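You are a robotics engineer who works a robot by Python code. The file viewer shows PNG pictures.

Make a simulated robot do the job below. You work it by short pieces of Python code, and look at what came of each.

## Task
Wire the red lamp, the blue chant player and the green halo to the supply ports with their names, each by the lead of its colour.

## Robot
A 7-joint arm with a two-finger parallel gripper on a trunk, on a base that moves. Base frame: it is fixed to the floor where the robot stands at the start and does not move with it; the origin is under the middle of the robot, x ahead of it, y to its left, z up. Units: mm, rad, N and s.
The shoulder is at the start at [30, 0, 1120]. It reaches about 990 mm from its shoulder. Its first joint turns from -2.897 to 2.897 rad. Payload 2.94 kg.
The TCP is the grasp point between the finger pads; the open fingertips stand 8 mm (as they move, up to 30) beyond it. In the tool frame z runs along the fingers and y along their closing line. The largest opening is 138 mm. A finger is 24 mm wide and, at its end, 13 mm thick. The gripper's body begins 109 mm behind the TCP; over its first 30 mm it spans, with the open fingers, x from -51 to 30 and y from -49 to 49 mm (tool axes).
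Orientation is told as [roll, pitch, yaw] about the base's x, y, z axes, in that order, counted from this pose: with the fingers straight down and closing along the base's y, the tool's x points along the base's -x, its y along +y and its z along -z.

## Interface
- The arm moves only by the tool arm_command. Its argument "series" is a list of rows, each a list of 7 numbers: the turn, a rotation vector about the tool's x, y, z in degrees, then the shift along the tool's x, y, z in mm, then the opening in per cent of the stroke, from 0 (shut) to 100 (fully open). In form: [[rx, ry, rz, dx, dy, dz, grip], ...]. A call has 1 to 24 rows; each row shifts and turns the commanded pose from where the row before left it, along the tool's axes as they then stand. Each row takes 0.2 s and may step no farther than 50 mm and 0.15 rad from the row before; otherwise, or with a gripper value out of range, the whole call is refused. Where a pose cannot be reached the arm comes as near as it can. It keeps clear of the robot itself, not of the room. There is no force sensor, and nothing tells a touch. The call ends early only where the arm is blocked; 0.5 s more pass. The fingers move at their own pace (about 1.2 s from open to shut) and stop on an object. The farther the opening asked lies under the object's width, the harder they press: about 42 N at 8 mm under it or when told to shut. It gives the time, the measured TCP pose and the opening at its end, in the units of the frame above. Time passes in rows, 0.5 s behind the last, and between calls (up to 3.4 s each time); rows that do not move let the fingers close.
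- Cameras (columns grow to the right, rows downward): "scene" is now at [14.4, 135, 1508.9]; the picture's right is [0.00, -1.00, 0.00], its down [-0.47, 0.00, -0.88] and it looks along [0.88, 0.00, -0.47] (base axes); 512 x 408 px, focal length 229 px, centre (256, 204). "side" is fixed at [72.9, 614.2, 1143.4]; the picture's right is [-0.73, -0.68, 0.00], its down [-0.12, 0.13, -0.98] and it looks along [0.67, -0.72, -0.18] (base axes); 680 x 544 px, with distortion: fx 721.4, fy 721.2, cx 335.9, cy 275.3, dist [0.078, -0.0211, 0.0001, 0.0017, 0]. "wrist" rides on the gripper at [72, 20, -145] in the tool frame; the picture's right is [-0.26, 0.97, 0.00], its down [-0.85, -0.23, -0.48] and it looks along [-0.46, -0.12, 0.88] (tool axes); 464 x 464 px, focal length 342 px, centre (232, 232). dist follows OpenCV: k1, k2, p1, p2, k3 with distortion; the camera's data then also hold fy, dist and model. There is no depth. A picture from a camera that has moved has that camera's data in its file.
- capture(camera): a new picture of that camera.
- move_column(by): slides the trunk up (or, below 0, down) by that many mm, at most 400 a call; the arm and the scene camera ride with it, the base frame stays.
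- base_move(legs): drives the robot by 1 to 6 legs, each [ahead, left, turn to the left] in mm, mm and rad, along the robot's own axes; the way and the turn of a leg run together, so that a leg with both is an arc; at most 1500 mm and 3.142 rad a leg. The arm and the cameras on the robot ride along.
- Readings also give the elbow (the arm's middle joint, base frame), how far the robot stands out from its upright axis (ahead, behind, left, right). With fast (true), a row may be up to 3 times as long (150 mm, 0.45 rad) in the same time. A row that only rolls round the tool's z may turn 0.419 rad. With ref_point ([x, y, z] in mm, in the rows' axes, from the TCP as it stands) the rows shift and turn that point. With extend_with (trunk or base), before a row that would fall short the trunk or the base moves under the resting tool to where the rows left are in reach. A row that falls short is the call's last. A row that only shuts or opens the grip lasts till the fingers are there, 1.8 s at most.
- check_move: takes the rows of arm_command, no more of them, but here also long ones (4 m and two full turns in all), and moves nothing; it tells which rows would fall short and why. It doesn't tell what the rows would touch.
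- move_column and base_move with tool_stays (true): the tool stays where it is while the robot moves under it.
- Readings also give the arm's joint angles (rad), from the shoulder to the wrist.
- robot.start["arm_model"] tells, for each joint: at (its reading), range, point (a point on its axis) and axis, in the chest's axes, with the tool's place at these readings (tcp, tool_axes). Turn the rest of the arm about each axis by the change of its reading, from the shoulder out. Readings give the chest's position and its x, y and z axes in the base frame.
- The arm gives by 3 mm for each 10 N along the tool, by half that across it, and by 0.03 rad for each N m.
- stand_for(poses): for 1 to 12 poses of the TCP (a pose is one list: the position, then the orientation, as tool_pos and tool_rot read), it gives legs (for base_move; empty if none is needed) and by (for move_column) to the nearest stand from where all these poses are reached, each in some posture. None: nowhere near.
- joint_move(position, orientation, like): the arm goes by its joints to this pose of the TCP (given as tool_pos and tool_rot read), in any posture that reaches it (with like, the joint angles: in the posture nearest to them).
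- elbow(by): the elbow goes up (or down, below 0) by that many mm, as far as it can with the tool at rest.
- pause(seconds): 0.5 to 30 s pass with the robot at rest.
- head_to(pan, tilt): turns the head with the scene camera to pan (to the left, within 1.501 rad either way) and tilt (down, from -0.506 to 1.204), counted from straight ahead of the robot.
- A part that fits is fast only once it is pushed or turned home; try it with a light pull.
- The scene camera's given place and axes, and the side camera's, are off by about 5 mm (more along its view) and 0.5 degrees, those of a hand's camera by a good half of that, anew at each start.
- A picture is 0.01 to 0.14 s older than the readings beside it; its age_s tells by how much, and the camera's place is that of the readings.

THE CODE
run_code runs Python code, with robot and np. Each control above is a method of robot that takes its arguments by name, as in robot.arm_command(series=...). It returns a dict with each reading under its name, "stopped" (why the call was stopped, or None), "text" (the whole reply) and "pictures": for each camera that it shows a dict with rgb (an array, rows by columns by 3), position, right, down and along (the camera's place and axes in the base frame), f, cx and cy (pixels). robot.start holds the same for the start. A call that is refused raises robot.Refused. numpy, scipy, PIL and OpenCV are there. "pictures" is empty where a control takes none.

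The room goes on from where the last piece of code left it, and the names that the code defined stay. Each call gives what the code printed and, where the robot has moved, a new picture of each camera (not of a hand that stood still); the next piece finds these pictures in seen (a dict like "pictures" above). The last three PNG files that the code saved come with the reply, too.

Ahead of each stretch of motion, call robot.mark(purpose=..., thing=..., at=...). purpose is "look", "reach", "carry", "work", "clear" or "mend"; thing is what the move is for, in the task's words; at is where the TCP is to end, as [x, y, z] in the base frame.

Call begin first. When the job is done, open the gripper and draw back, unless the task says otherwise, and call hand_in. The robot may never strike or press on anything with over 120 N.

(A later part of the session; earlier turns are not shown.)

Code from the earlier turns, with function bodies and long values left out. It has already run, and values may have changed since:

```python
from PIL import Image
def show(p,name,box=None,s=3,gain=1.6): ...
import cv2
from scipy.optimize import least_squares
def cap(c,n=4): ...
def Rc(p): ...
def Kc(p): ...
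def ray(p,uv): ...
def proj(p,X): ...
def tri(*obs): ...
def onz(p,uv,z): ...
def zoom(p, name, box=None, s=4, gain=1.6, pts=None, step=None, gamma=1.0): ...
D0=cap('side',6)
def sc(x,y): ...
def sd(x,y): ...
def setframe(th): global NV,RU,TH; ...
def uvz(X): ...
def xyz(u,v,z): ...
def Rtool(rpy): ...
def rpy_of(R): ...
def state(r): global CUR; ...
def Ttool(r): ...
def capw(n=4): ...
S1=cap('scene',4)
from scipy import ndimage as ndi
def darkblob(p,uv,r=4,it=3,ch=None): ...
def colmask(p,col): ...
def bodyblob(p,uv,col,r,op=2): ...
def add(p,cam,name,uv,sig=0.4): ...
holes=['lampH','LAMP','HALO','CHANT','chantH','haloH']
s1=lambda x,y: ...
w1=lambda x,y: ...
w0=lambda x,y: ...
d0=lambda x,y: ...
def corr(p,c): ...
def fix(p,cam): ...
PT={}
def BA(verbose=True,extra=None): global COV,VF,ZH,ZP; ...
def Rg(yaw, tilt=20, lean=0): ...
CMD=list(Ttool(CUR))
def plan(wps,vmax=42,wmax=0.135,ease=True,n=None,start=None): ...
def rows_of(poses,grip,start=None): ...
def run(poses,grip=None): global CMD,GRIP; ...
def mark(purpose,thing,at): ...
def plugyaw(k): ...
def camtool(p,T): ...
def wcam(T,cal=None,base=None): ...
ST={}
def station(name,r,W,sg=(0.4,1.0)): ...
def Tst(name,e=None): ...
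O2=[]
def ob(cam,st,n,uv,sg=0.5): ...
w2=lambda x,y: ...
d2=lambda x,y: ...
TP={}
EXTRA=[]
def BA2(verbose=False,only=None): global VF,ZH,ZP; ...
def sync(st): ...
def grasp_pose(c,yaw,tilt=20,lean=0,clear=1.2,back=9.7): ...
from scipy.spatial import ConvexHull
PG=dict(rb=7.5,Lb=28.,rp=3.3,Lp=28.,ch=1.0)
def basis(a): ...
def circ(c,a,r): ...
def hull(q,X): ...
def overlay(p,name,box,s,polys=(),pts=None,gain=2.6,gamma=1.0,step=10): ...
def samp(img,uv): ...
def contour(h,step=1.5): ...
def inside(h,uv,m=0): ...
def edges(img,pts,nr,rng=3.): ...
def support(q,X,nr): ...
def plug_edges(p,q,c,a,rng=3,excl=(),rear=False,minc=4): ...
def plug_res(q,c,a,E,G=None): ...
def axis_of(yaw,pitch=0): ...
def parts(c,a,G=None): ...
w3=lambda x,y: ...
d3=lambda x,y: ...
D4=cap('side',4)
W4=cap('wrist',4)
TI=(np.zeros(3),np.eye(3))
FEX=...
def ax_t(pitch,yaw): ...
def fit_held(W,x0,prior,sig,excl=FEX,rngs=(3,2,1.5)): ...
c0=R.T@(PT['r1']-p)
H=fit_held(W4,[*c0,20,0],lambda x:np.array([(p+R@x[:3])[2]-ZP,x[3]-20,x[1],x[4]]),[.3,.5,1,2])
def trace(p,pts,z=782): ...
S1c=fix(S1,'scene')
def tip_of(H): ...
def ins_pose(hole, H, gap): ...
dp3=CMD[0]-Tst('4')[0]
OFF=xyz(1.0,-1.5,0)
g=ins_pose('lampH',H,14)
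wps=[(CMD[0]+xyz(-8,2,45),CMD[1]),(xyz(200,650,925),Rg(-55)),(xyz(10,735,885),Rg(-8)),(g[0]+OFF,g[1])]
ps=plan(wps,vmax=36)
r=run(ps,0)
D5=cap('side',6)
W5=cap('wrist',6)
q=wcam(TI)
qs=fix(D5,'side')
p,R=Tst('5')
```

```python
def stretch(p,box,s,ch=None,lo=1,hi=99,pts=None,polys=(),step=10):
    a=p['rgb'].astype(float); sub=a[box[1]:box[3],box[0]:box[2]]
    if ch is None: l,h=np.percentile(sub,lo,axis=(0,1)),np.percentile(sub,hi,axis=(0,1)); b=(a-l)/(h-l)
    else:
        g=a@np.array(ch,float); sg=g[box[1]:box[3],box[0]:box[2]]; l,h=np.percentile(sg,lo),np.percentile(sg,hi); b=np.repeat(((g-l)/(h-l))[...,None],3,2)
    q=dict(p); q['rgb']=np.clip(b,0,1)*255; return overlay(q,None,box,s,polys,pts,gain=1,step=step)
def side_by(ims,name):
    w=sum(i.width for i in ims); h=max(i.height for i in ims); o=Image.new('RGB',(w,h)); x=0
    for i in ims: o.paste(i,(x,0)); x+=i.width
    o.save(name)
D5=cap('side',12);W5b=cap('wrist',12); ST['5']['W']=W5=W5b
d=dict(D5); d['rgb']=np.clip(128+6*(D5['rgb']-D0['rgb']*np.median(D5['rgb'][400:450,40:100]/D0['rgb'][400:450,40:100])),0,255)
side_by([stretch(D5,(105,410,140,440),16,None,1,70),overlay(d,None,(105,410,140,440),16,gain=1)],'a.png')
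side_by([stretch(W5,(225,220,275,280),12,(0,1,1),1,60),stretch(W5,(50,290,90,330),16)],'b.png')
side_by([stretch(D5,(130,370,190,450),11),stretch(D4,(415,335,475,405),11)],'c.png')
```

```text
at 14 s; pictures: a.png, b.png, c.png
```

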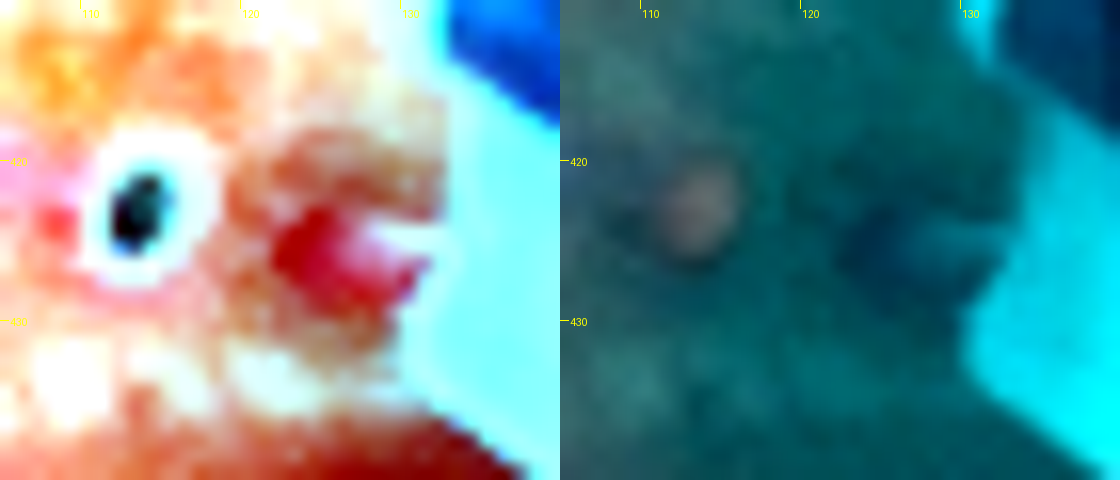

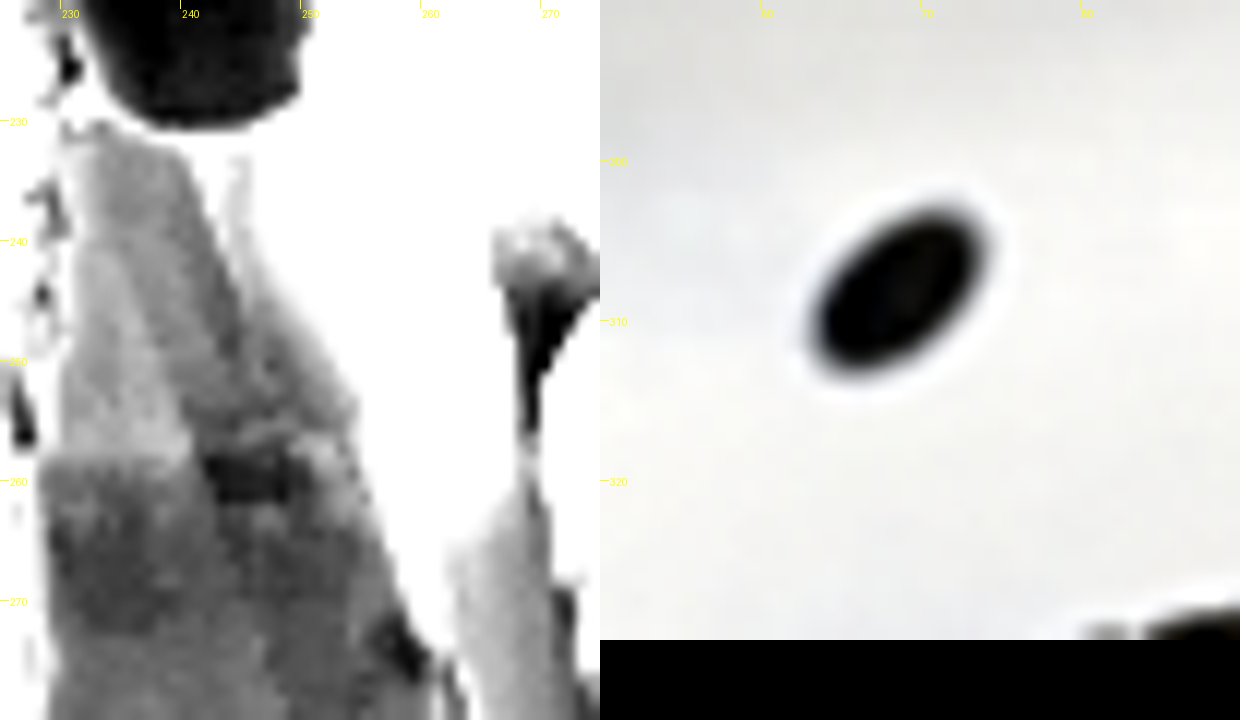

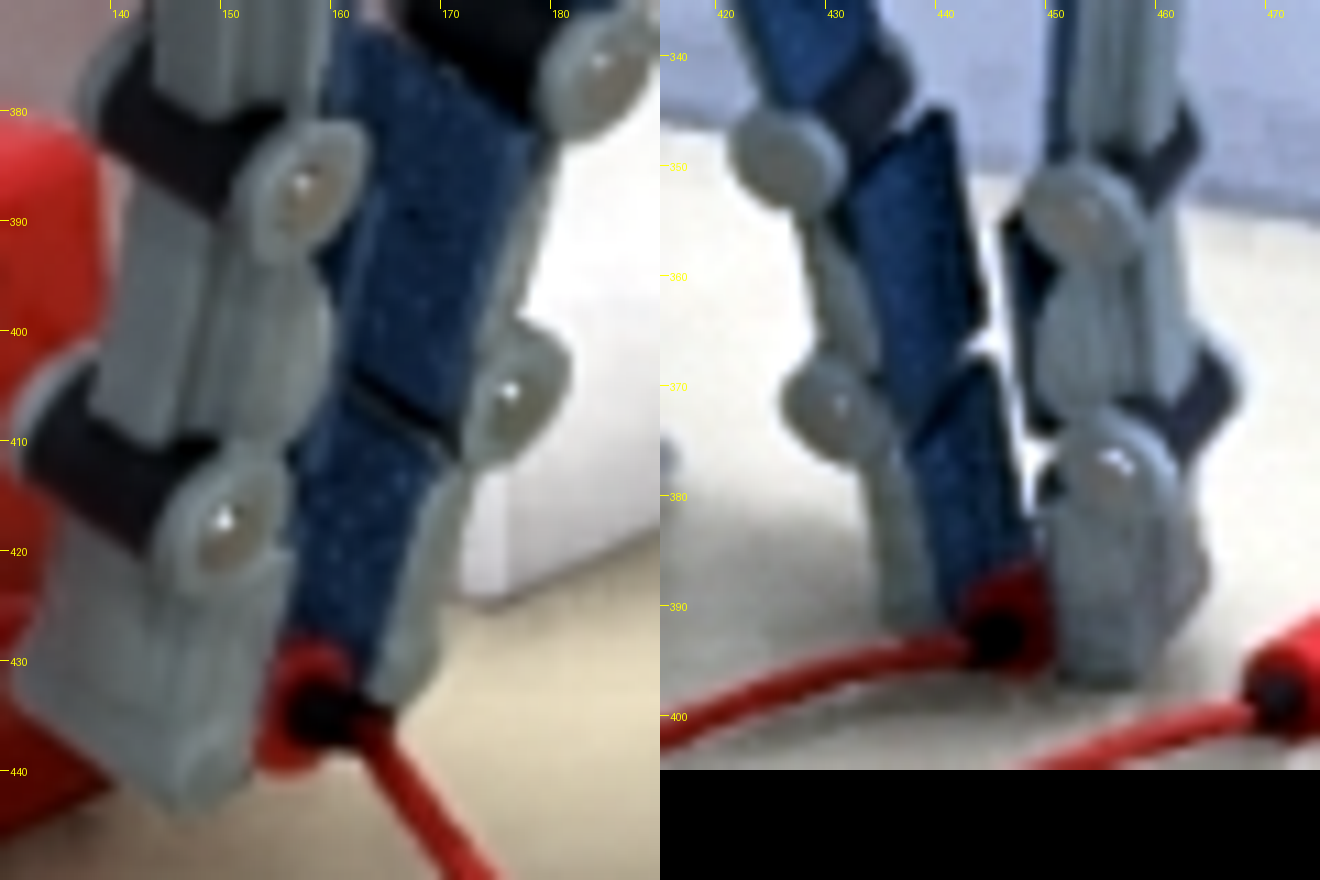

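```python
def hub(p,uv,r=13):
    a=p['rgb'].astype(float)+3; g=np.log(a[...,0]/a[...,2]); u,v=uv; x0,y0=int(u-r-3),int(v-r); s=4
    sub=cv2.resize(g[y0:y0+2*r,x0:x0+2*r+6],None,fx=s,fy=s,interpolation=cv2.INTER_CUBIC)
    fg=np.median(g[int(v)-2:int(v)+2,int(u)-3:int(u)+3]); k=(sub>fg-0.14).astype(np.uint8)
    k=cv2.morphologyEx(k,cv2.MORPH_OPEN,np.ones((7,7))); lab,_=ndi.label(k); k=lab==lab[int((v-y0)*s),int((u-x0)*s)]
    Y,X=np.nonzero(k); h=np.c_[X,Y][ConvexHull(np.c_[X,Y]).vertices]; M=cv2.moments(h.astype(np.float32))
    return np.array([x0+(M['m10']/M['m00']+.5)/s,y0+(M['m01']/M['m00']+.5)/s])
HUBW={'#h1+':(277.2,199.4),'#h2+':(294.5,247.3),'#h1-':(186.4,222.1),'#h2-':(170,274.5)}
for k,v in HUBW.items(): print(k,hub(W5,v),hub(W4,v))
overlay(W5,'a.png',(140,170,370,390),5,pts=list(HUBW.values()),gain=3)
overlay(D5,'b.png',(20,370,190,475),8,gain=2.2)
```

```text
#h1+ [279.75 194.22] [276.27 194.83]
#h2+ [294.38 247.22] [294.32 246.73]
#h1- [182.73 218.84] [183.7  219.68]
#h2- [169.31 275.53] [169.35 271.6 ]
at 14 s; pictures: a.png, b.png
```

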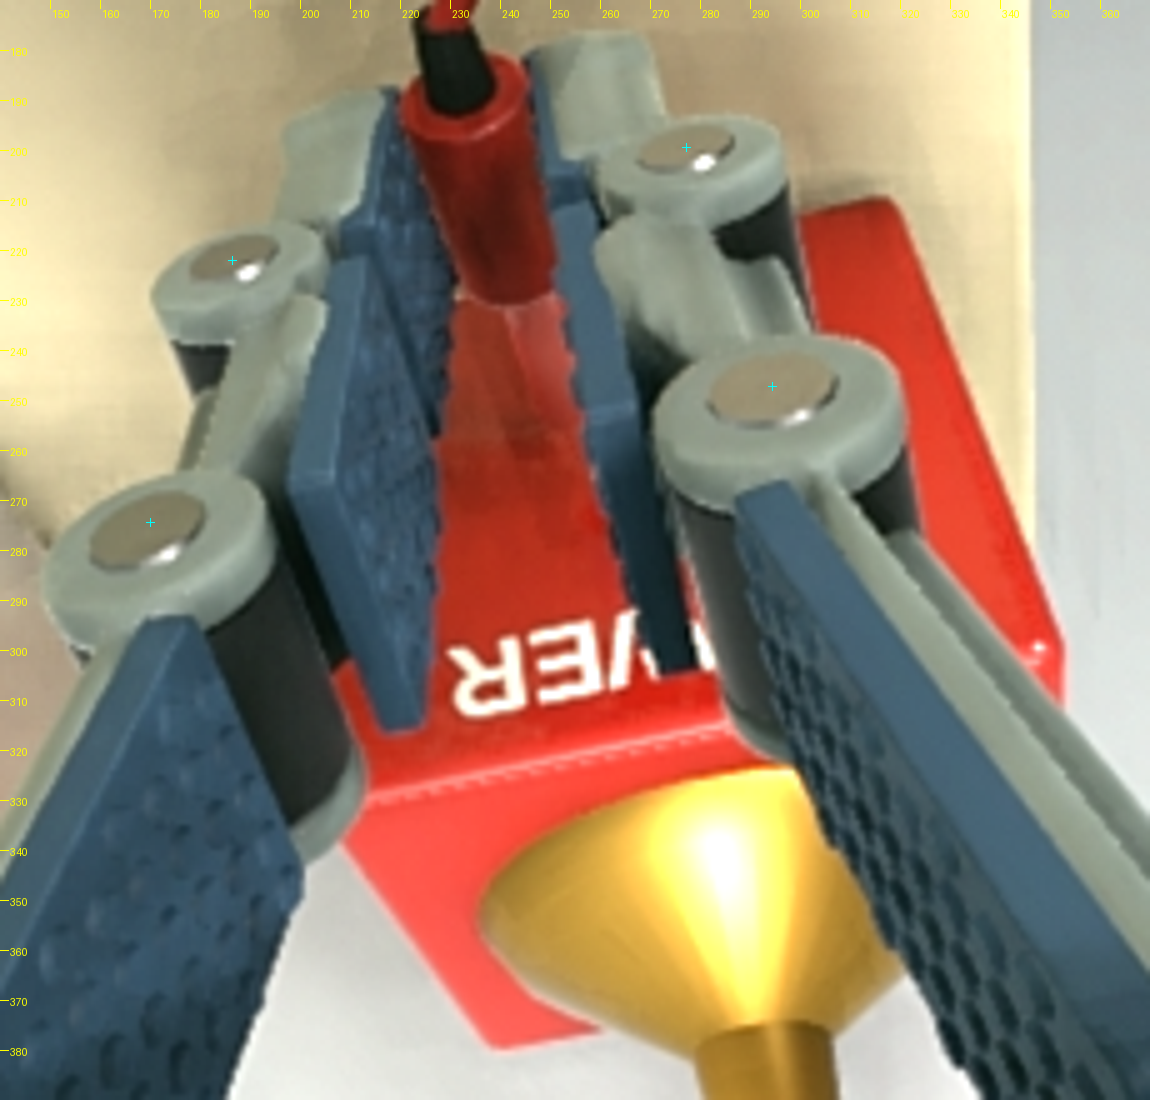

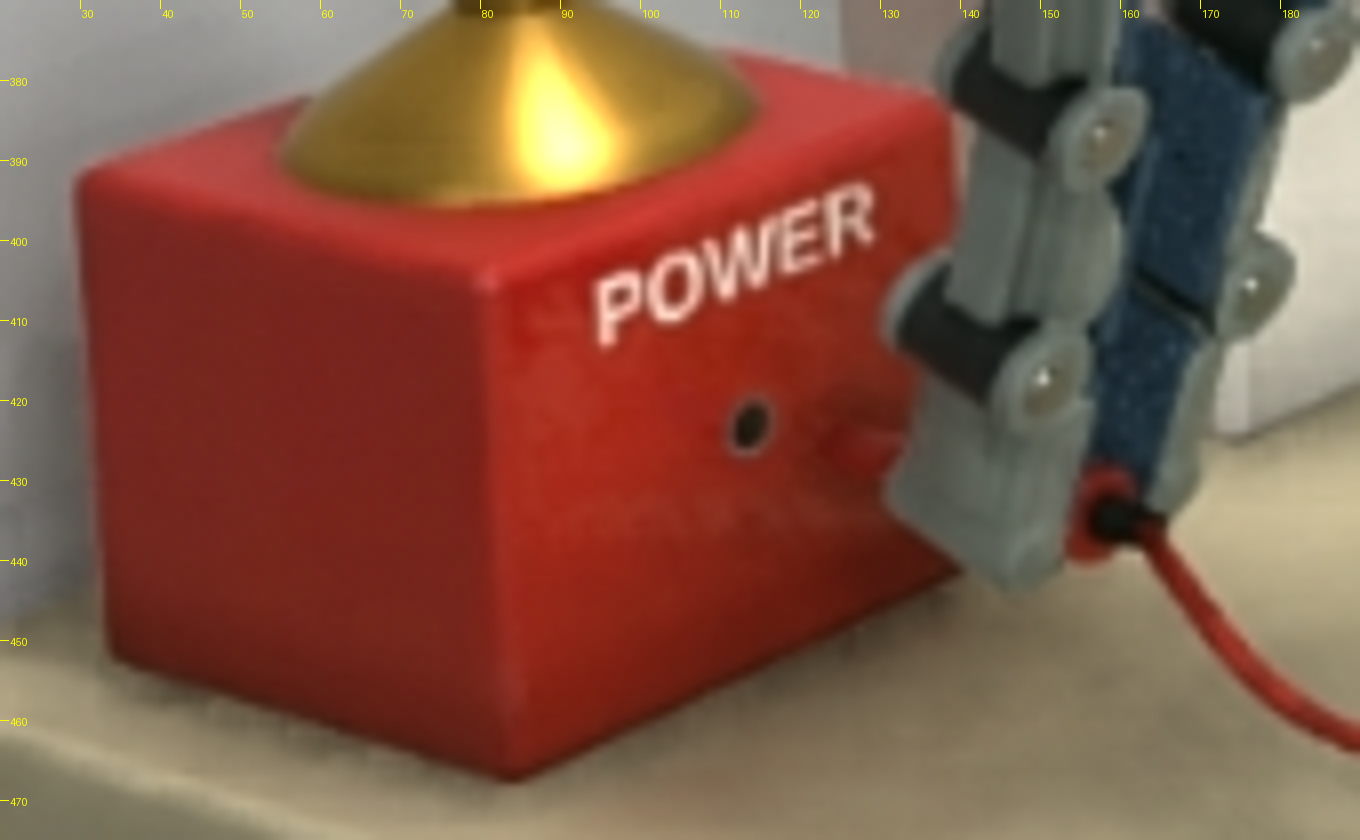

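```python
def rect(p,q,u0,u1,z0,z1,res=.25,v=None):
    U,Z=np.meshgrid(np.arange(u0,u1,res),np.arange(z1,z0,-res)); X=U[...,None]*RU+(VF if v is None else v)*NV+Z[...,None]*np.array([0,0,1.])
    uv=proj(q,X.reshape(-1,3)).reshape(*U.shape,2)
    return np.stack([ndi.map_coordinates(p['rgb'][...,k],[uv[...,1]-.5,uv[...,0]-.5],order=3,mode='nearest') for k in range(3)],-1)
def match_text(W,st,u0,u1,z0,z1,ch=1,m=4,blur=2.5,ref=None,refq=None):
    qw=wcam(Tst(st)); qs=refq or fix(D0,'side')
    A=rect(ref or D0,qs,u0-m,u1+m,z0-m,z1+m)[...,ch].astype(np.float32); B=ndi.gaussian_filter(rect(W,qw,u0,u1,z0,z1)[...,ch],blur).astype(np.float32)
    c=cv2.matchTemplate(A,B,cv2.TM_CCOEFF_NORMED); j,i=np.unravel_index(c.argmax(),c.shape)
    sub=lambda a,b,c_:0.5*(a-c_)/(a-2*b+c_)
    du=(i+sub(*c[j,i-1:i+2]))*.25-m; dz=-((j+sub(*c[j-1:j+2,i]))*.25-m)
    Xw=xyz((u0+u1)/2,VF,(z0+z1)/2); Xs=Xw+xyz(du,0,dz); print('match',c.max(),du,dz)
    return proj(qw,Xw)[0],proj(qs,Xs)[0],Xs
HUBW={'#h1+':(277.2,199.4),'#h2+':(294.5,247.4),'#h1-':(186.7,221.7),'#h2-':(169.4,276.0)}
SH5={'#h2+':(158,387.8),'#h1+':(150.7,417.8),'#h1-':(176.8,406.3),'#h2-':(184.9,376.5)}
SH4={'#h2+':(426.2,349.5),'#h1+':(430.5,372.5),'#h2-':(453,354.4),'#h1-':(455.7,377.7)}
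qs=fix(D0,'side')
for k in HUBW:
    X,e=tri((wcam(Tst('5')),HUBW[k]),(qs,SH5[k])); p,R=Tst('5'); TP[k]=R.T@(X-p)
    ob('wrist','5',k,HUBW[k],.35); ob('side','5',k,SH5[k],.3); ob('side','4',k,SH4[k],.5)
TP['#rear']=H[:3]-13*ax_t(*H[3:]); ob('wrist','5','#rear',(232.9,189.1),.5); ob('side','5','#rear',(157.5,434.5),.4)
ob('wrist','5','LAMP',darkblob(W5,(68.5,308.2),8),.2)
# the plugs that lay still in view 4
def fit_lying(W,st,c,yaw,excl=(),rngs=(4,2.5,1.5)):
    q=wcam(Tst(st)); x=np.r_[c[:2],yaw]
    for rng in rngs:
        E=plug_edges(W,q,np.r_[x[:2],ZP],axis_of(x[2]),rng,excl)
        so=least_squares(lambda x:plug_res(q,np.r_[x[:2],ZP],axis_of(x[2]),E),x,loss='soft_l1',f_scale=.3); x=so.x
    print('lying',uvz(np.r_[x[:2],ZP]),round(x[2],1),'rms',round(np.std(so.fun),2),len(so.fun)); return np.r_[x[:2],ZP],x[2]
def ob_plug(st,k,c,yaw):
    q=wcam(Tst(st)); ob('wrist',st,k,proj(q,c)[0],.25); ob('wrist',st,k+'t',proj(q,c+axis_of(yaw)*(PG['Lb']/2+PG['Lp']))[0],.3)
ob_plug('4','g2',*fit_lying(W4,'4',PT['g2'],plugyaw('g2')))
ONFACE=[]
def ex_face(X,Y,TT,zp):
    d=X['haloH']-X['lampH']; n=np.array([-d[1],d[0],0]); n/=np.linalg.norm(n)
    return [((X[k]-X['lampH'])@n)/.2 for k in ONFACE]+[0]
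def ex_hub(X,Y,TT,zp):
    r=[]
    for a in ('#h1','#h2'): r+=[(Y[a+'+'][0]-Y[a+'-'][0])/.1,(Y[a+'+'][1]+Y[a+'-'][1])/.3,(Y[a+'+'][2]-Y[a+'-'][2])/.3]
    return r+[(Y['#h1+'][0]-Y['#h2+'][0])/.1]
EXTRA[:]=[ex_face,ex_hub]
def ob_text(name,W,st,*box,**kw):
    a,b,X=match_text(W,st,*box,**kw); ob('wrist',st,name,a,.3); ob('side',None,name,b,.15); PT[name]=X; ONFACE.append(name)
uL=uvz(PT['lampH'])[0]
side_by([Image.fromarray(np.clip(2*rect(p_,q_,uL-50,uL+50,775,865,.15),0,255).astype(np.uint8)) for p_,q_ in ((W5,wcam(Tst('5'))),(D0,qs))],'a.png')
ob_text('tLampER',W5,'5',uL+7,uL+29,838,853)
BA2(5,only=holes)
def offset(st,H,hole):
    p,R=Tst(st); t=p+R@tip_of(H); a=uvz(R@ax_t(*H[3:])); print('tip-hole uvz',uvz(t-PT[hole]),'axis deg right,up',np.degrees(a[[0,2]])); return t-PT[hole]
H=fit_held(W4,H,lambda x:np.r_[(Tst('4')[0]+Tst('4')[1]@x[:3])[2]-ZP,x[3]-20,x[1],x[4],x[:3]-13.1*ax_t(*x[3:])-TP['#rear']],[.4,.5,1,2,.5,.5,.4])
offset('5',H,'lampH')
```

```text
lying [370.32 653.43 785.97] -92.5 rms 0.29 134
match 0.9633863 0.4711031187325716 -0.16883587837219238
cost 36.4 342 TH 12.19 VF,ZH,ZP,fw [843.43 817.99 786.22  11.73] sd [1.99 0.97 1.03 0.88 0.13]
{'wrist': array([-2.27, -0.3 ,  3.52, -4.66,  4.76, -0.18]), 'side': array([ 1.64,  3.22,  1.87, -2.63,  3.56, -0.29]), 'scene': array([-2.25,  3.89, -6.45,  4.17, -0.49,  0.65])} [0.28 0.41 0.78 1.48 1.5  1.33]
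fingers {'a': array([15.71, 28.42]), 'o': array([69.42,  7.7 ]), 'b': array([13.63, 27.86])}
CHANT [261.49 843.42 817.99] [0.88 0.75 1.03]
HALO [191.51 843.46 817.99] [0.88 0.74 1.04]
LAMP [121.04 843.46 818.02] [0.95 0.74 1.03]
chantH [396.77 843.42 817.99] [0.93 0.83 1.03]
haloH [532.12 843.44 817.97] [1.05 0.99 1.03]
lampH [-19.09 843.41 818.  ] [1.02 0.77 1.03]
#h1+ [12.77 20.18 -8.66] [0.34 0.16 0.88]
#h1- [ 12.78 -19.99  -8.71] [0.35 0.18 0.88]
#h2+ [ 12.75  21.19 -48.34] [0.35 0.16 0.81]
#h2- [ 12.72 -21.02 -48.46] [0.35 0.19 0.82]
#rear [10.78  0.18 22.42] [0.49 0.31 1.14]
{'2': [-0.3, 0.0, -0.5, -0.3, 0.1, 0.0], '3': [-0.4, -0.4, 0.6, 0.2, -0.1, 0.0], '4': [0.2, 1.0, 0.8, 0.3, 0.1, 0.3], '5': [0.4, 0.0, -0.4, -0.2, 1.2, -0.6]}
('side', '3', {'@b-+': [0.3, -0.5], '@b+-': [0.1, -0.8]})
('wrist', '5', {'#h1+': [0.1, 0.3], '#h2+': [-0.1, 0.1], '#h1-': [-0.0, 0.3], '#h2-': [-0.0, 0.1], '#rear': [-0.2, -0.2], 'LAMP': [-0.0, -0.0], 'tLampER': [-0.2, -0.4]})
('side', '5', {'#h1+': [0.4, 0.2], '#h2+': [-0.0, -0.1], '#h1-': [0.2, 0.4], '#h2-': [0.4, 0.5], '#rear': [-0.3, -0.2]})
('side', '4', {'#h1+': [0.0, 0.2], '#h2+': [-0.3, 0.4], '#h1-': [-0.0, 0.2], '#h2-': [-0.4, 0.4]})
('wrist', '4', {'g2': [0.0, -0.2], 'g2t': [-0.0, 0.1]})
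held [-1.64 -0.17 26.8  19.51  0.11] tip [-41.16  -0.08  40.8 ] n [25, 18] rms 0.45291853797405573
tip-hole uvz [  4.18 -10.6   -1.37] axis deg right,up [0.27 0.13]
at 14 s; pictures: a.png
```

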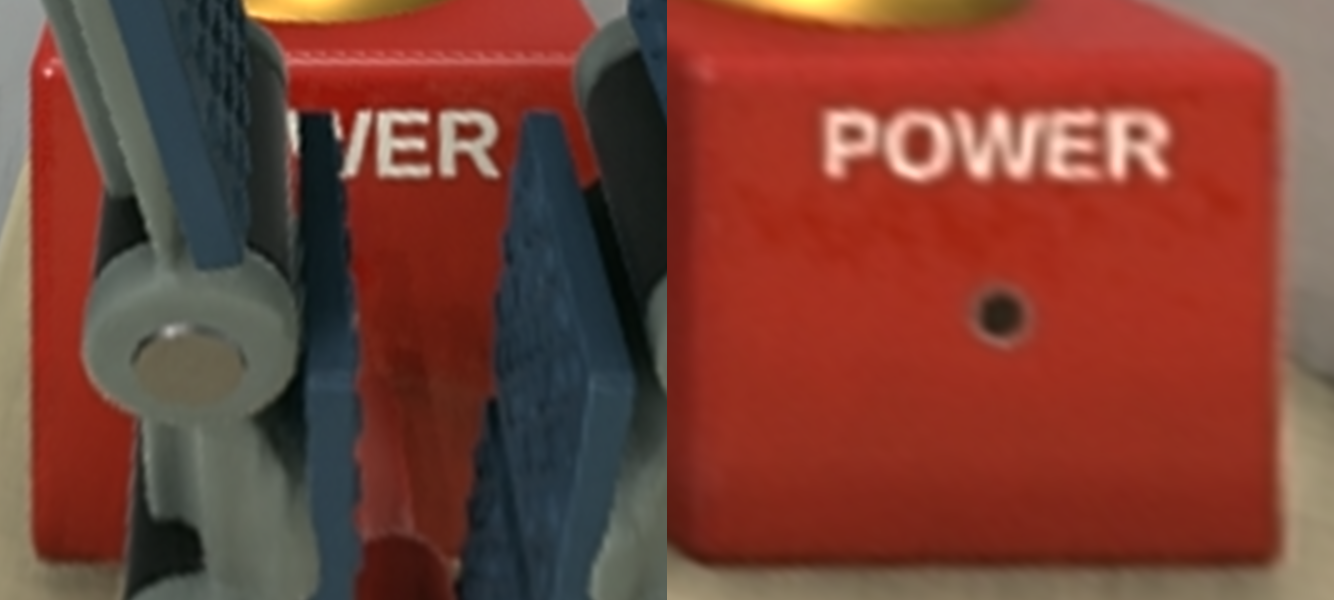

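```python
e=offset('5',H,'lampH'); d=-e-NV*2.5
mark('carry','red lead',Tst('5')[0]+d)
r=run([(CMD[0]+d*f_,CMD[1]) for f_ in (.5,1)],0)
D6=cap('side',10);W6=cap('wrist',10); station('6',r,W6,(0.7,1.2))
def viewins(st,W,D,hole,H,gw=3.5):
    q=wcam(TI); qs=fix(D,'side'); p,R=Tst(st); qw=wcam((p,R)); h=proj(qs,PT[hole])[0]
    a=overlay(W,None,(215,175,285,285),8,[hull(q,X) for X in parts(H[:3],ax_t(*H[3:]))]+[proj(qw,circ(PT[hole],NV,3.5))],gain=gw)
    b=overlay(W,None,(215,175,285,285),8,gain=gw)
    side_by([a,b],'a.png')
    hb=proj(qs,[p+R@TP[k] for k in HUBW]); bx=(h[0]-15,h[1]-50,h[0]+65,h[1]+25)
    side_by([overlay(D,None,bx,9,[hull(qs,X) for X in parts(p+R@H[:3],R@ax_t(*H[3:]))],pts=hb),overlay(D,None,bx,9)],'b.png')
viewins('6',W6,D6,'lampH',H); offset('6',H,'lampH')
```

```text
tip-hole uvz [  4.18 -10.6   -1.37] axis deg right,up [0.27 0.13]
t 14.7 stopped None uvz [-19.95 787.16 844.2 ] rpy deg [ -0.06 -19.6   11.92] w 14.1 q [-0.431, 0.803, -0.047, 1.642, -0.26, 0.393, 0.627] elbow [  67.54  460.93 1348.8 ]
rows 2 meas-cmd uvz [2.27 1.94 0.62] rot mrad [-0.69 -1.29 -0.6 ]
6 cam in tool [  72.23   20.6  -143.66]
tip-hole uvz [-0.94 -3.45  0.88] axis deg right,up [0.24 0.09]
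at 15 s; pictures: scene, wrist, side, a.png, b.png
```

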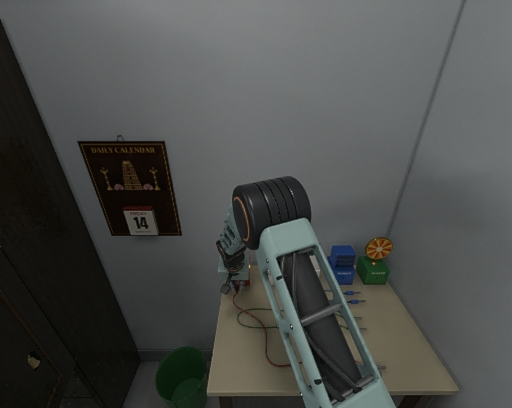

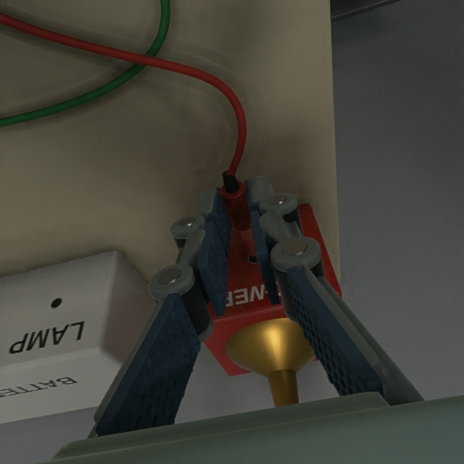

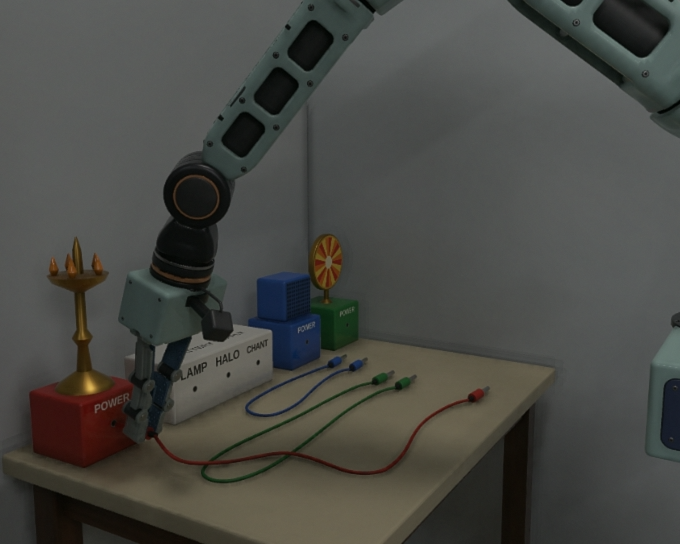

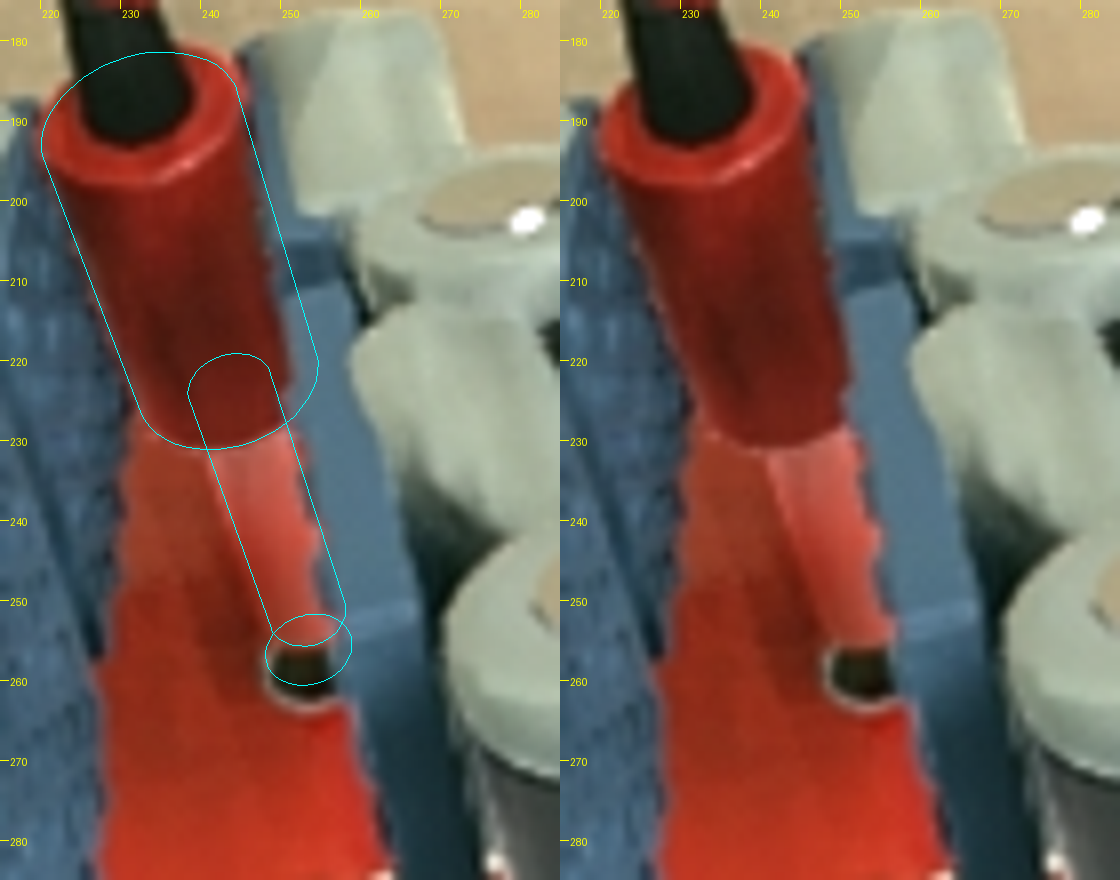

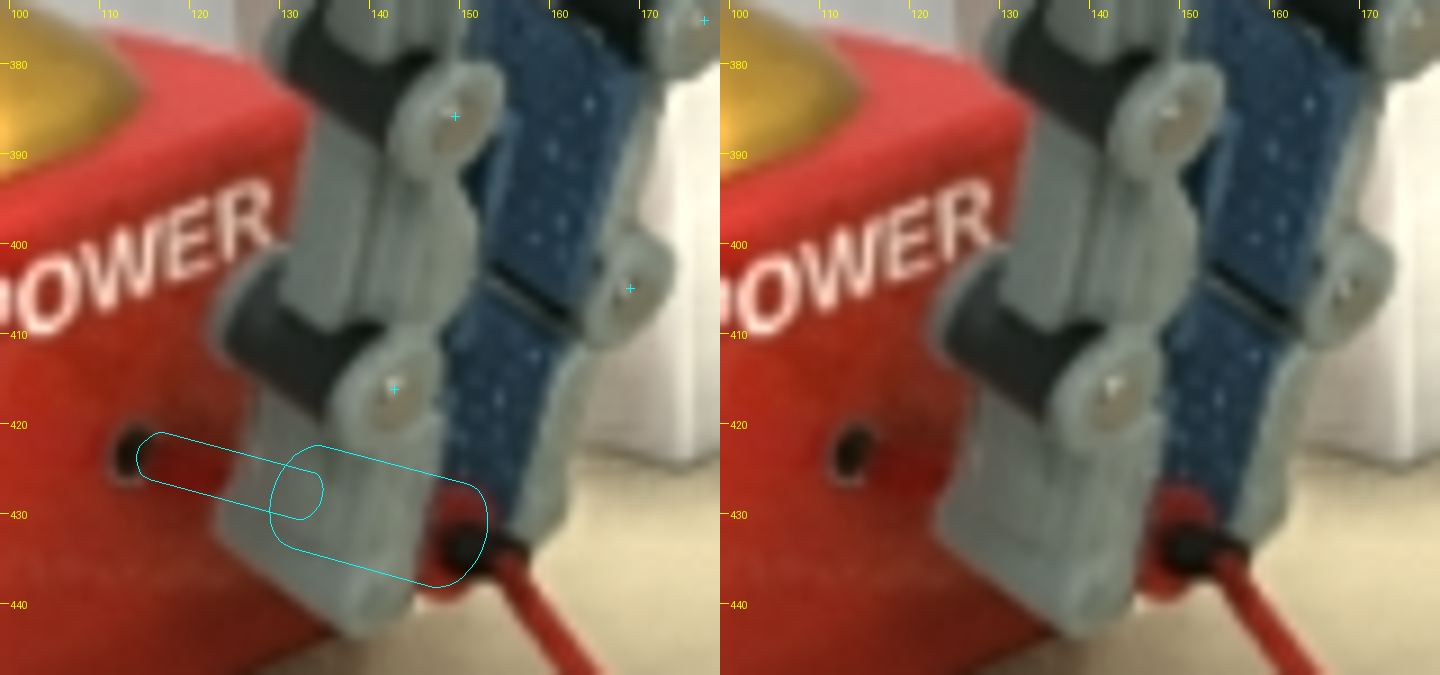

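```python
def patch(p,q,T,c,hy,hz,res=.25):
    Y,Z=np.meshgrid(np.arange(-hy,hy+1e-6,res),np.arange(-hz,hz+1e-6,res)); X=c+np.stack([0*Y,Y,Z],-1)
    uv=proj(q,T[0]+X.reshape(-1,3)@T[1].T).reshape(*Y.shape,2)
    return np.stack([ndi.map_coordinates(p['rgb'][...,k],[uv[...,1]-.5,uv[...,0]-.5],order=3,mode='nearest') for k in range(3)],-1).astype(np.float32)
def peak(c):
    j,i=np.unravel_index(c.argmax(),c.shape); sub=lambda a,b,c_:0.5*(a-c_)/(a-2*b+c_)
    if not(0<i<c.shape[1]-1 and 0<j<c.shape[0]-1): return i,j,0
    return i+sub(*c[j,i-1:i+2]),j+sub(*c[j-1:j+2,i]),c.max()
def ob_hubs(st,D,sig=.3,ref=('5',None),m=5,thr=.6):
    qs=fix(D0,'side'); Dr=ref[1] or D5; Tr=Tst(ref[0]); T=Tst(st)
    for k in HUBW:
        if k.endswith('-') and False: continue
        B=patch(Dr,qs,Tr,TP[k],7,7); A=patch(D,qs,T,TP[k],7+m,7+m)
        cl=lambda a:np.minimum(a,np.percentile(a,93))
        i,j,c=peak(cv2.matchTemplate(cl(A),cl(B),cv2.TM_CCOEFF_NORMED)); dy,dz=i*.25-m,j*.25-m
        print(k,round(float(c),2),round(dy,2),round(dz,2),end='; ')
        if c>thr: ob('side',st,k,proj(qs,T[0]+T[1]@(TP[k]+np.array([0,dy,dz])))[0],sig)
    print()
def ob_hole(st,W,k,r=8,sig=.2):
    u=proj(wcam(Tst(st)),PT[k])[0]; v=darkblob(W,u,r); print(k,v,v-u); ob('wrist',st,k,v,sig)
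ob_hubs('6',D6); ob_hole('6',W6,'LAMP'); ob('wrist','6','lampH',(254.4,258.0),.4)
ob_text('tLampW',W6,'6',uL-2,uL+21,838,853)
BA2(3,only=['lampH','LAMP'])
offset('5',H,'lampH');offset('6',H,'lampH')
```

```text
#h1+ 0.86 -0.44 1.08; #h2+ 0.93 -0.45 1.06; #h1- 0.83 -0.68 1.57; #h2- 0.66 -0.02 1.74; 
LAMP [ 56.45 303.12] [0.02 1.37]
match 0.9646773 -0.026031801477074623 -1.5784492939710617
cost 40.6 365 TH 12.17 VF,ZH,ZP,fw [843.49 818.51 786.57  11.73] sd [1.78 0.85 0.96 0.84 0.13]
{'wrist': array([-2.3 , -0.33,  3.55, -4.37,  4.57,  0.  ]), 'side': array([ 2.48,  3.14,  1.56, -2.91,  4.27, -1.28]), 'scene': array([-2.15,  3.73, -6.8 ,  3.88, -0.27,  0.37])} [0.27 0.4  0.75 1.44 1.44 1.23]
fingers {'a': array([15.7 , 28.33]), 'o': array([69.41,  7.7 ]), 'b': array([13.62, 27.81])}
LAMP [120.55 843.48 818.51] [0.86 0.64 0.97]
lampH [-19.52 843.5  818.55] [0.87 0.55 0.96]
#h1+ [12.81 20.16 -8.85] [0.34 0.15 0.85]
#h1- [ 12.83 -19.96  -8.84] [0.34 0.18 0.86]
#h2+ [ 12.8   21.16 -48.44] [0.34 0.15 0.8 ]
#h2- [ 12.75 -20.99 -48.47] [0.35 0.18 0.81]
#rear [10.81  0.19 22.29] [0.49 0.31 1.14]
{'3': [-0.3, -0.4, 0.7, 0.2, -0.1, 0.0], '4': [0.2, 1.0, 0.9, 0.3, 0.0, 0.3], '5': [0.6, 0.0, -0.1, 0.0, 1.1, -0.4], '6': [-0.1, -0.0, -0.7, -0.5, 0.3, -0.3]}
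('wrist', '4', {'g2': [0.1, -0.2], 'g2t': [-0.0, 0.1]})
('side', '6', {'#h1+': [0.1, 0.2], '#h2+': [-0.0, 0.3], '#h1-': [0.0, -0.1], '#h2-': [0.3, -0.3]})
('wrist', '6', {'LAMP': [-0.0, 0.1], 'lampH': [-0.2, -0.2], 'tLampW': [0.0, -0.2]})
tip-hole uvz [  4.38 -10.56  -1.6 ] axis deg right,up [0.24 0.14]
tip-hole uvz [-0.73 -3.66 -0.4 ] axis deg right,up [0.24 0.07]
at 15 s; pictures: none, as the robot has not moved
```

```python
e=offset('6',H,'lampH'); lat=-(e-NV*(e@NV)); gap=-(e@NV)
mark('work','red lead',Tst('6')[0]+lat+NV*(gap+7))
c0=CMD[0].copy()
r=run([(c0+lat+NV*s,CMD[1]) for s in (1.5,gap+1,gap+4,gap+7)],0)
D7=cap('side',8);W7=cap('wrist',8); station('7',r,W7,(0.7,1.2))
viewins('7',W7,D7,'lampH',H); offset('7',H,'lampH')
```

```text
tip-hole uvz [-0.73 -3.66 -0.4 ] axis deg right,up [0.24 0.07]
t 15.9 stopped None uvz [-21.09 799.11 844.6 ] rpy deg [ -0.06 -19.6   11.92] w 14.1 q [-0.415, 0.822, -0.037, 1.599, -0.257, 0.415, 0.611] elbow [  69.75  467.09 1339.  ]
rows 4 meas-cmd uvz [0.64 3.24 0.62] rot mrad [-0.69 -1.29 -0.6 ]
7 cam in tool [  73.57   20.44 -144.88]
tip-hole uvz [-1.51  7.53  1.02] axis deg right,up [0.25 0.06]
at 16 s; pictures: scene, wrist, side, a.png, b.png
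```

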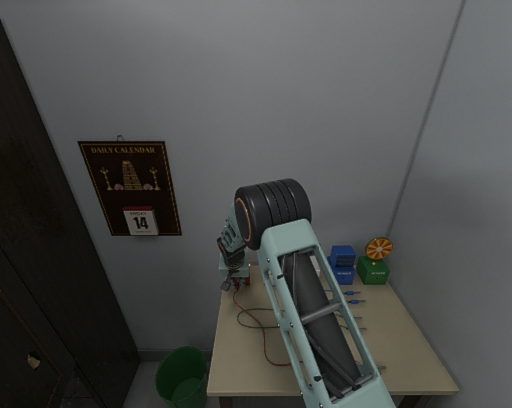

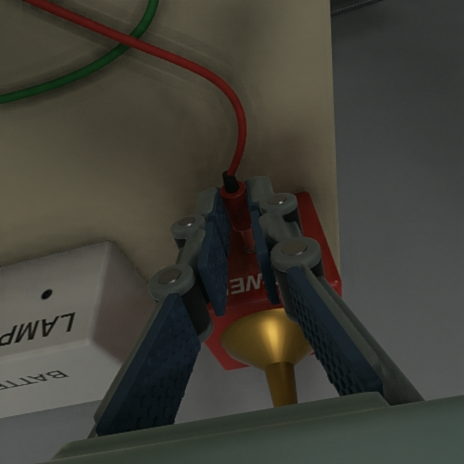

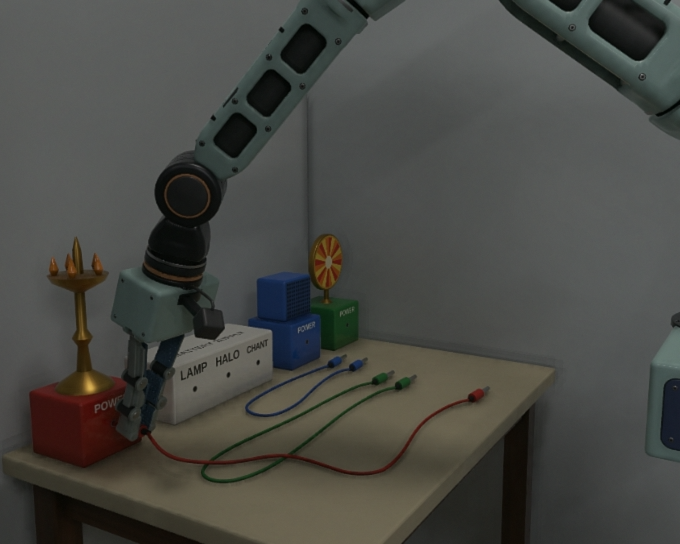

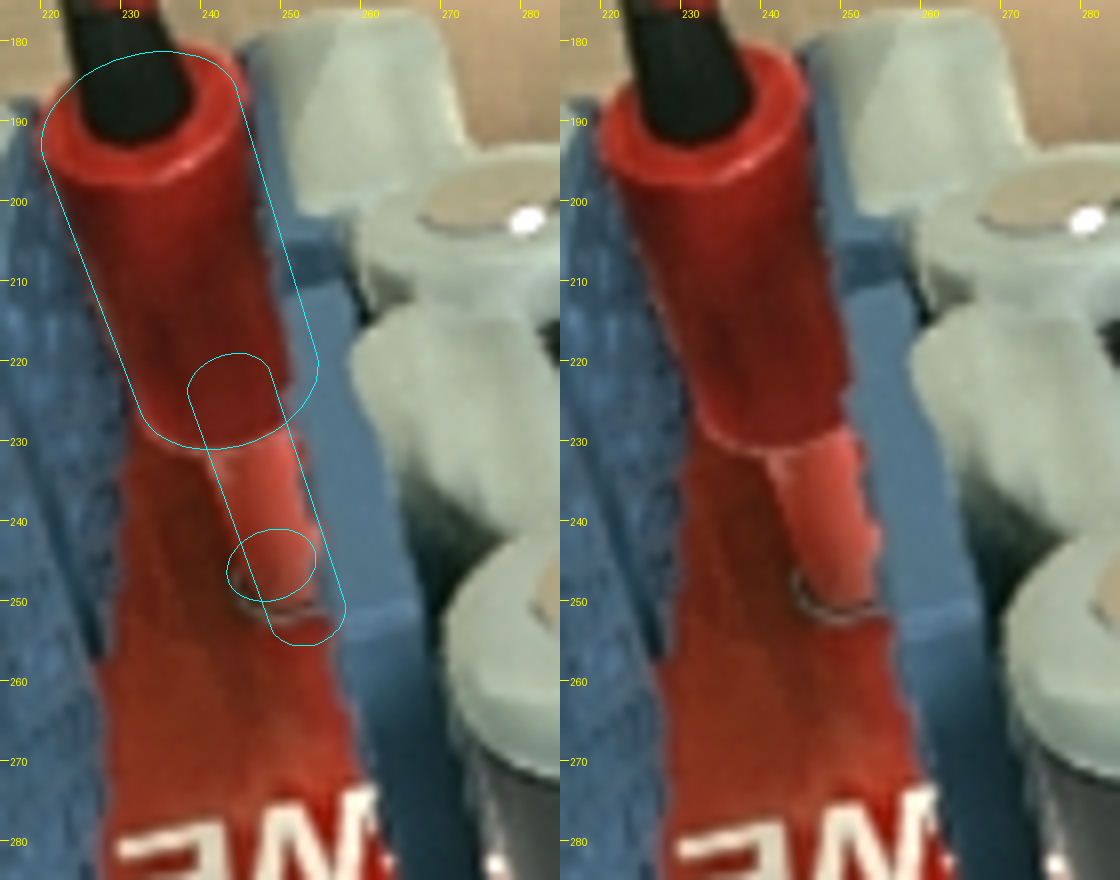

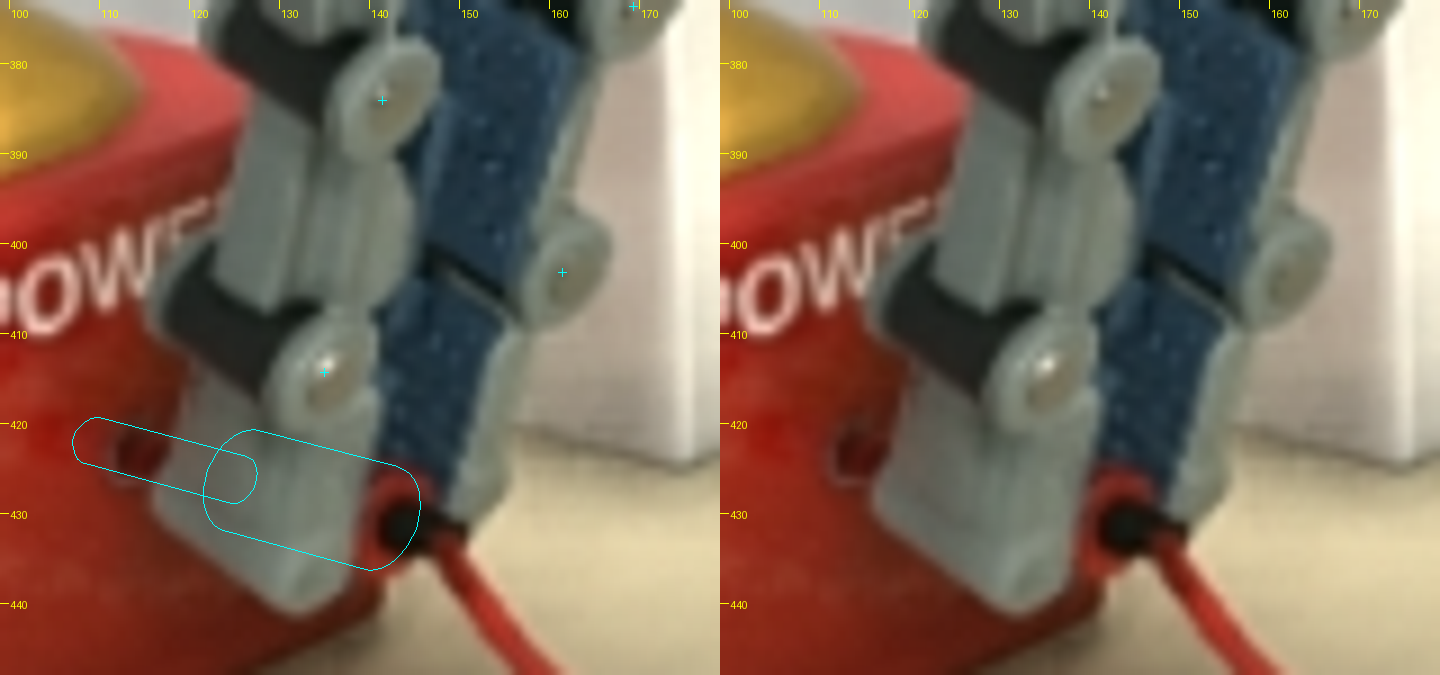

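```python
def locate(st):
    # pose of one station from its own observations, all else held
    os=[o for o in O2 if o[1]==st]; qs=fix(D0,'side'); sg=ST[st]['sg']
    def f(e):
        T=Tst(st,e); qw=wcam(T); res=[e[:3]/sg[0],e[3:]/sg[1]]
        for cam,_,n,uv,s in os:
            if n[0]=='@': continue
            X=T[0]+T[1]@TP[n] if n[0]=='#' else PT[n]
            res.append((proj(qw if cam=='wrist' else qs,X)[0]-uv)/s)
        return np.concatenate(res)
    so=least_squares(f,ST[st]['e'],loss='soft_l1',f_scale=2); ST[st]['e']=so.x; print('located',st,uvz(Tst(st)[0]),'e',so.x,'cost',round(so.cost,1),'true-cmd',uvz(Tst(st)[0]-CMD[0]))
ob_hubs('7',D7); ob_hole('7',W7,'LAMP'); ob_text('tLampW7',W7,'7',uL-2,uL+19,838,853); locate('7')
e=offset('7',H,'lampH'); rem=PG['Lp']-e@NV; print(rem)
c0=CMD[0].copy(); mark('work','red lead',Tst('7')[0]+NV*rem)
r=run([(c0+NV*s,CMD[1]) for s in (5,11,16,rem-1.5,rem+1,rem+2.5,rem+2.5)],0)
D8=cap('side',8);W8=cap('wrist',8); station('8',r,W8,(0.7,1.2))
ob_hubs('8',D8); ob_hole('8',W8,'LAMP'); locate('8')
viewins('8',W8,D8,'lampH',H); offset('8',H,'lampH')
```

```text
#h1+ 0.92 -1.42 1.11; #h2+ 0.93 -1.28 0.7; #h1- 0.82 -1.73 0.75; #h2- 0.62 -1.68 1.28; 
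LAMP [ 46.73 294.48] [1.26 1.12]
match 0.8529093 0.8982878029346466 -1.47035907022655
located 7 [-20.75 797.95 843.56] e [-0.46 -0.82 -0.67 -0.17  0.57 -0.05] cost 4.2 true-cmd [ 0.98  2.08 -0.43]
tip-hole uvz [-0.8   6.89  0.32] axis deg right,up [0.25 0.03]
21.956324208551866
t 17.4 stopped None uvz [-21.05 818.74 843.8 ] rpy deg [ -0.06 -19.42  11.97] w 14.1 q [-0.386, 0.866, -0.016, 1.508, -0.246, 0.468, 0.579] elbow [  73.42  480.32 1326.5 ]
rows 7 meas-cmd uvz [ 0.68 -1.59 -0.18] rot mrad [-1.31  1.64  0.4 ]
8 cam in tool [  73.01   19.53 -145.9 ]
#h1+ 0.85 -0.81 0.17; #h2+ 0.9 -0.83 0.28; #h1- 0.88 -1.58 0.88; #h2- 0.62 -0.95 1.46; 
LAMP [ 27.01 278.36] [1.43 0.95]
located 8 [-20.6  817.58 843.76] e [-0.6  -0.47 -0.21 -0.03  0.23 -1.12] cost 4.7 true-cmd [ 1.13 -2.75 -0.22]
tip-hole uvz [-0.63 26.45  0.37] axis deg right,up [ 0.26 -0.15]
at 17 s; pictures: scene, wrist, side, a.png, b.png
```

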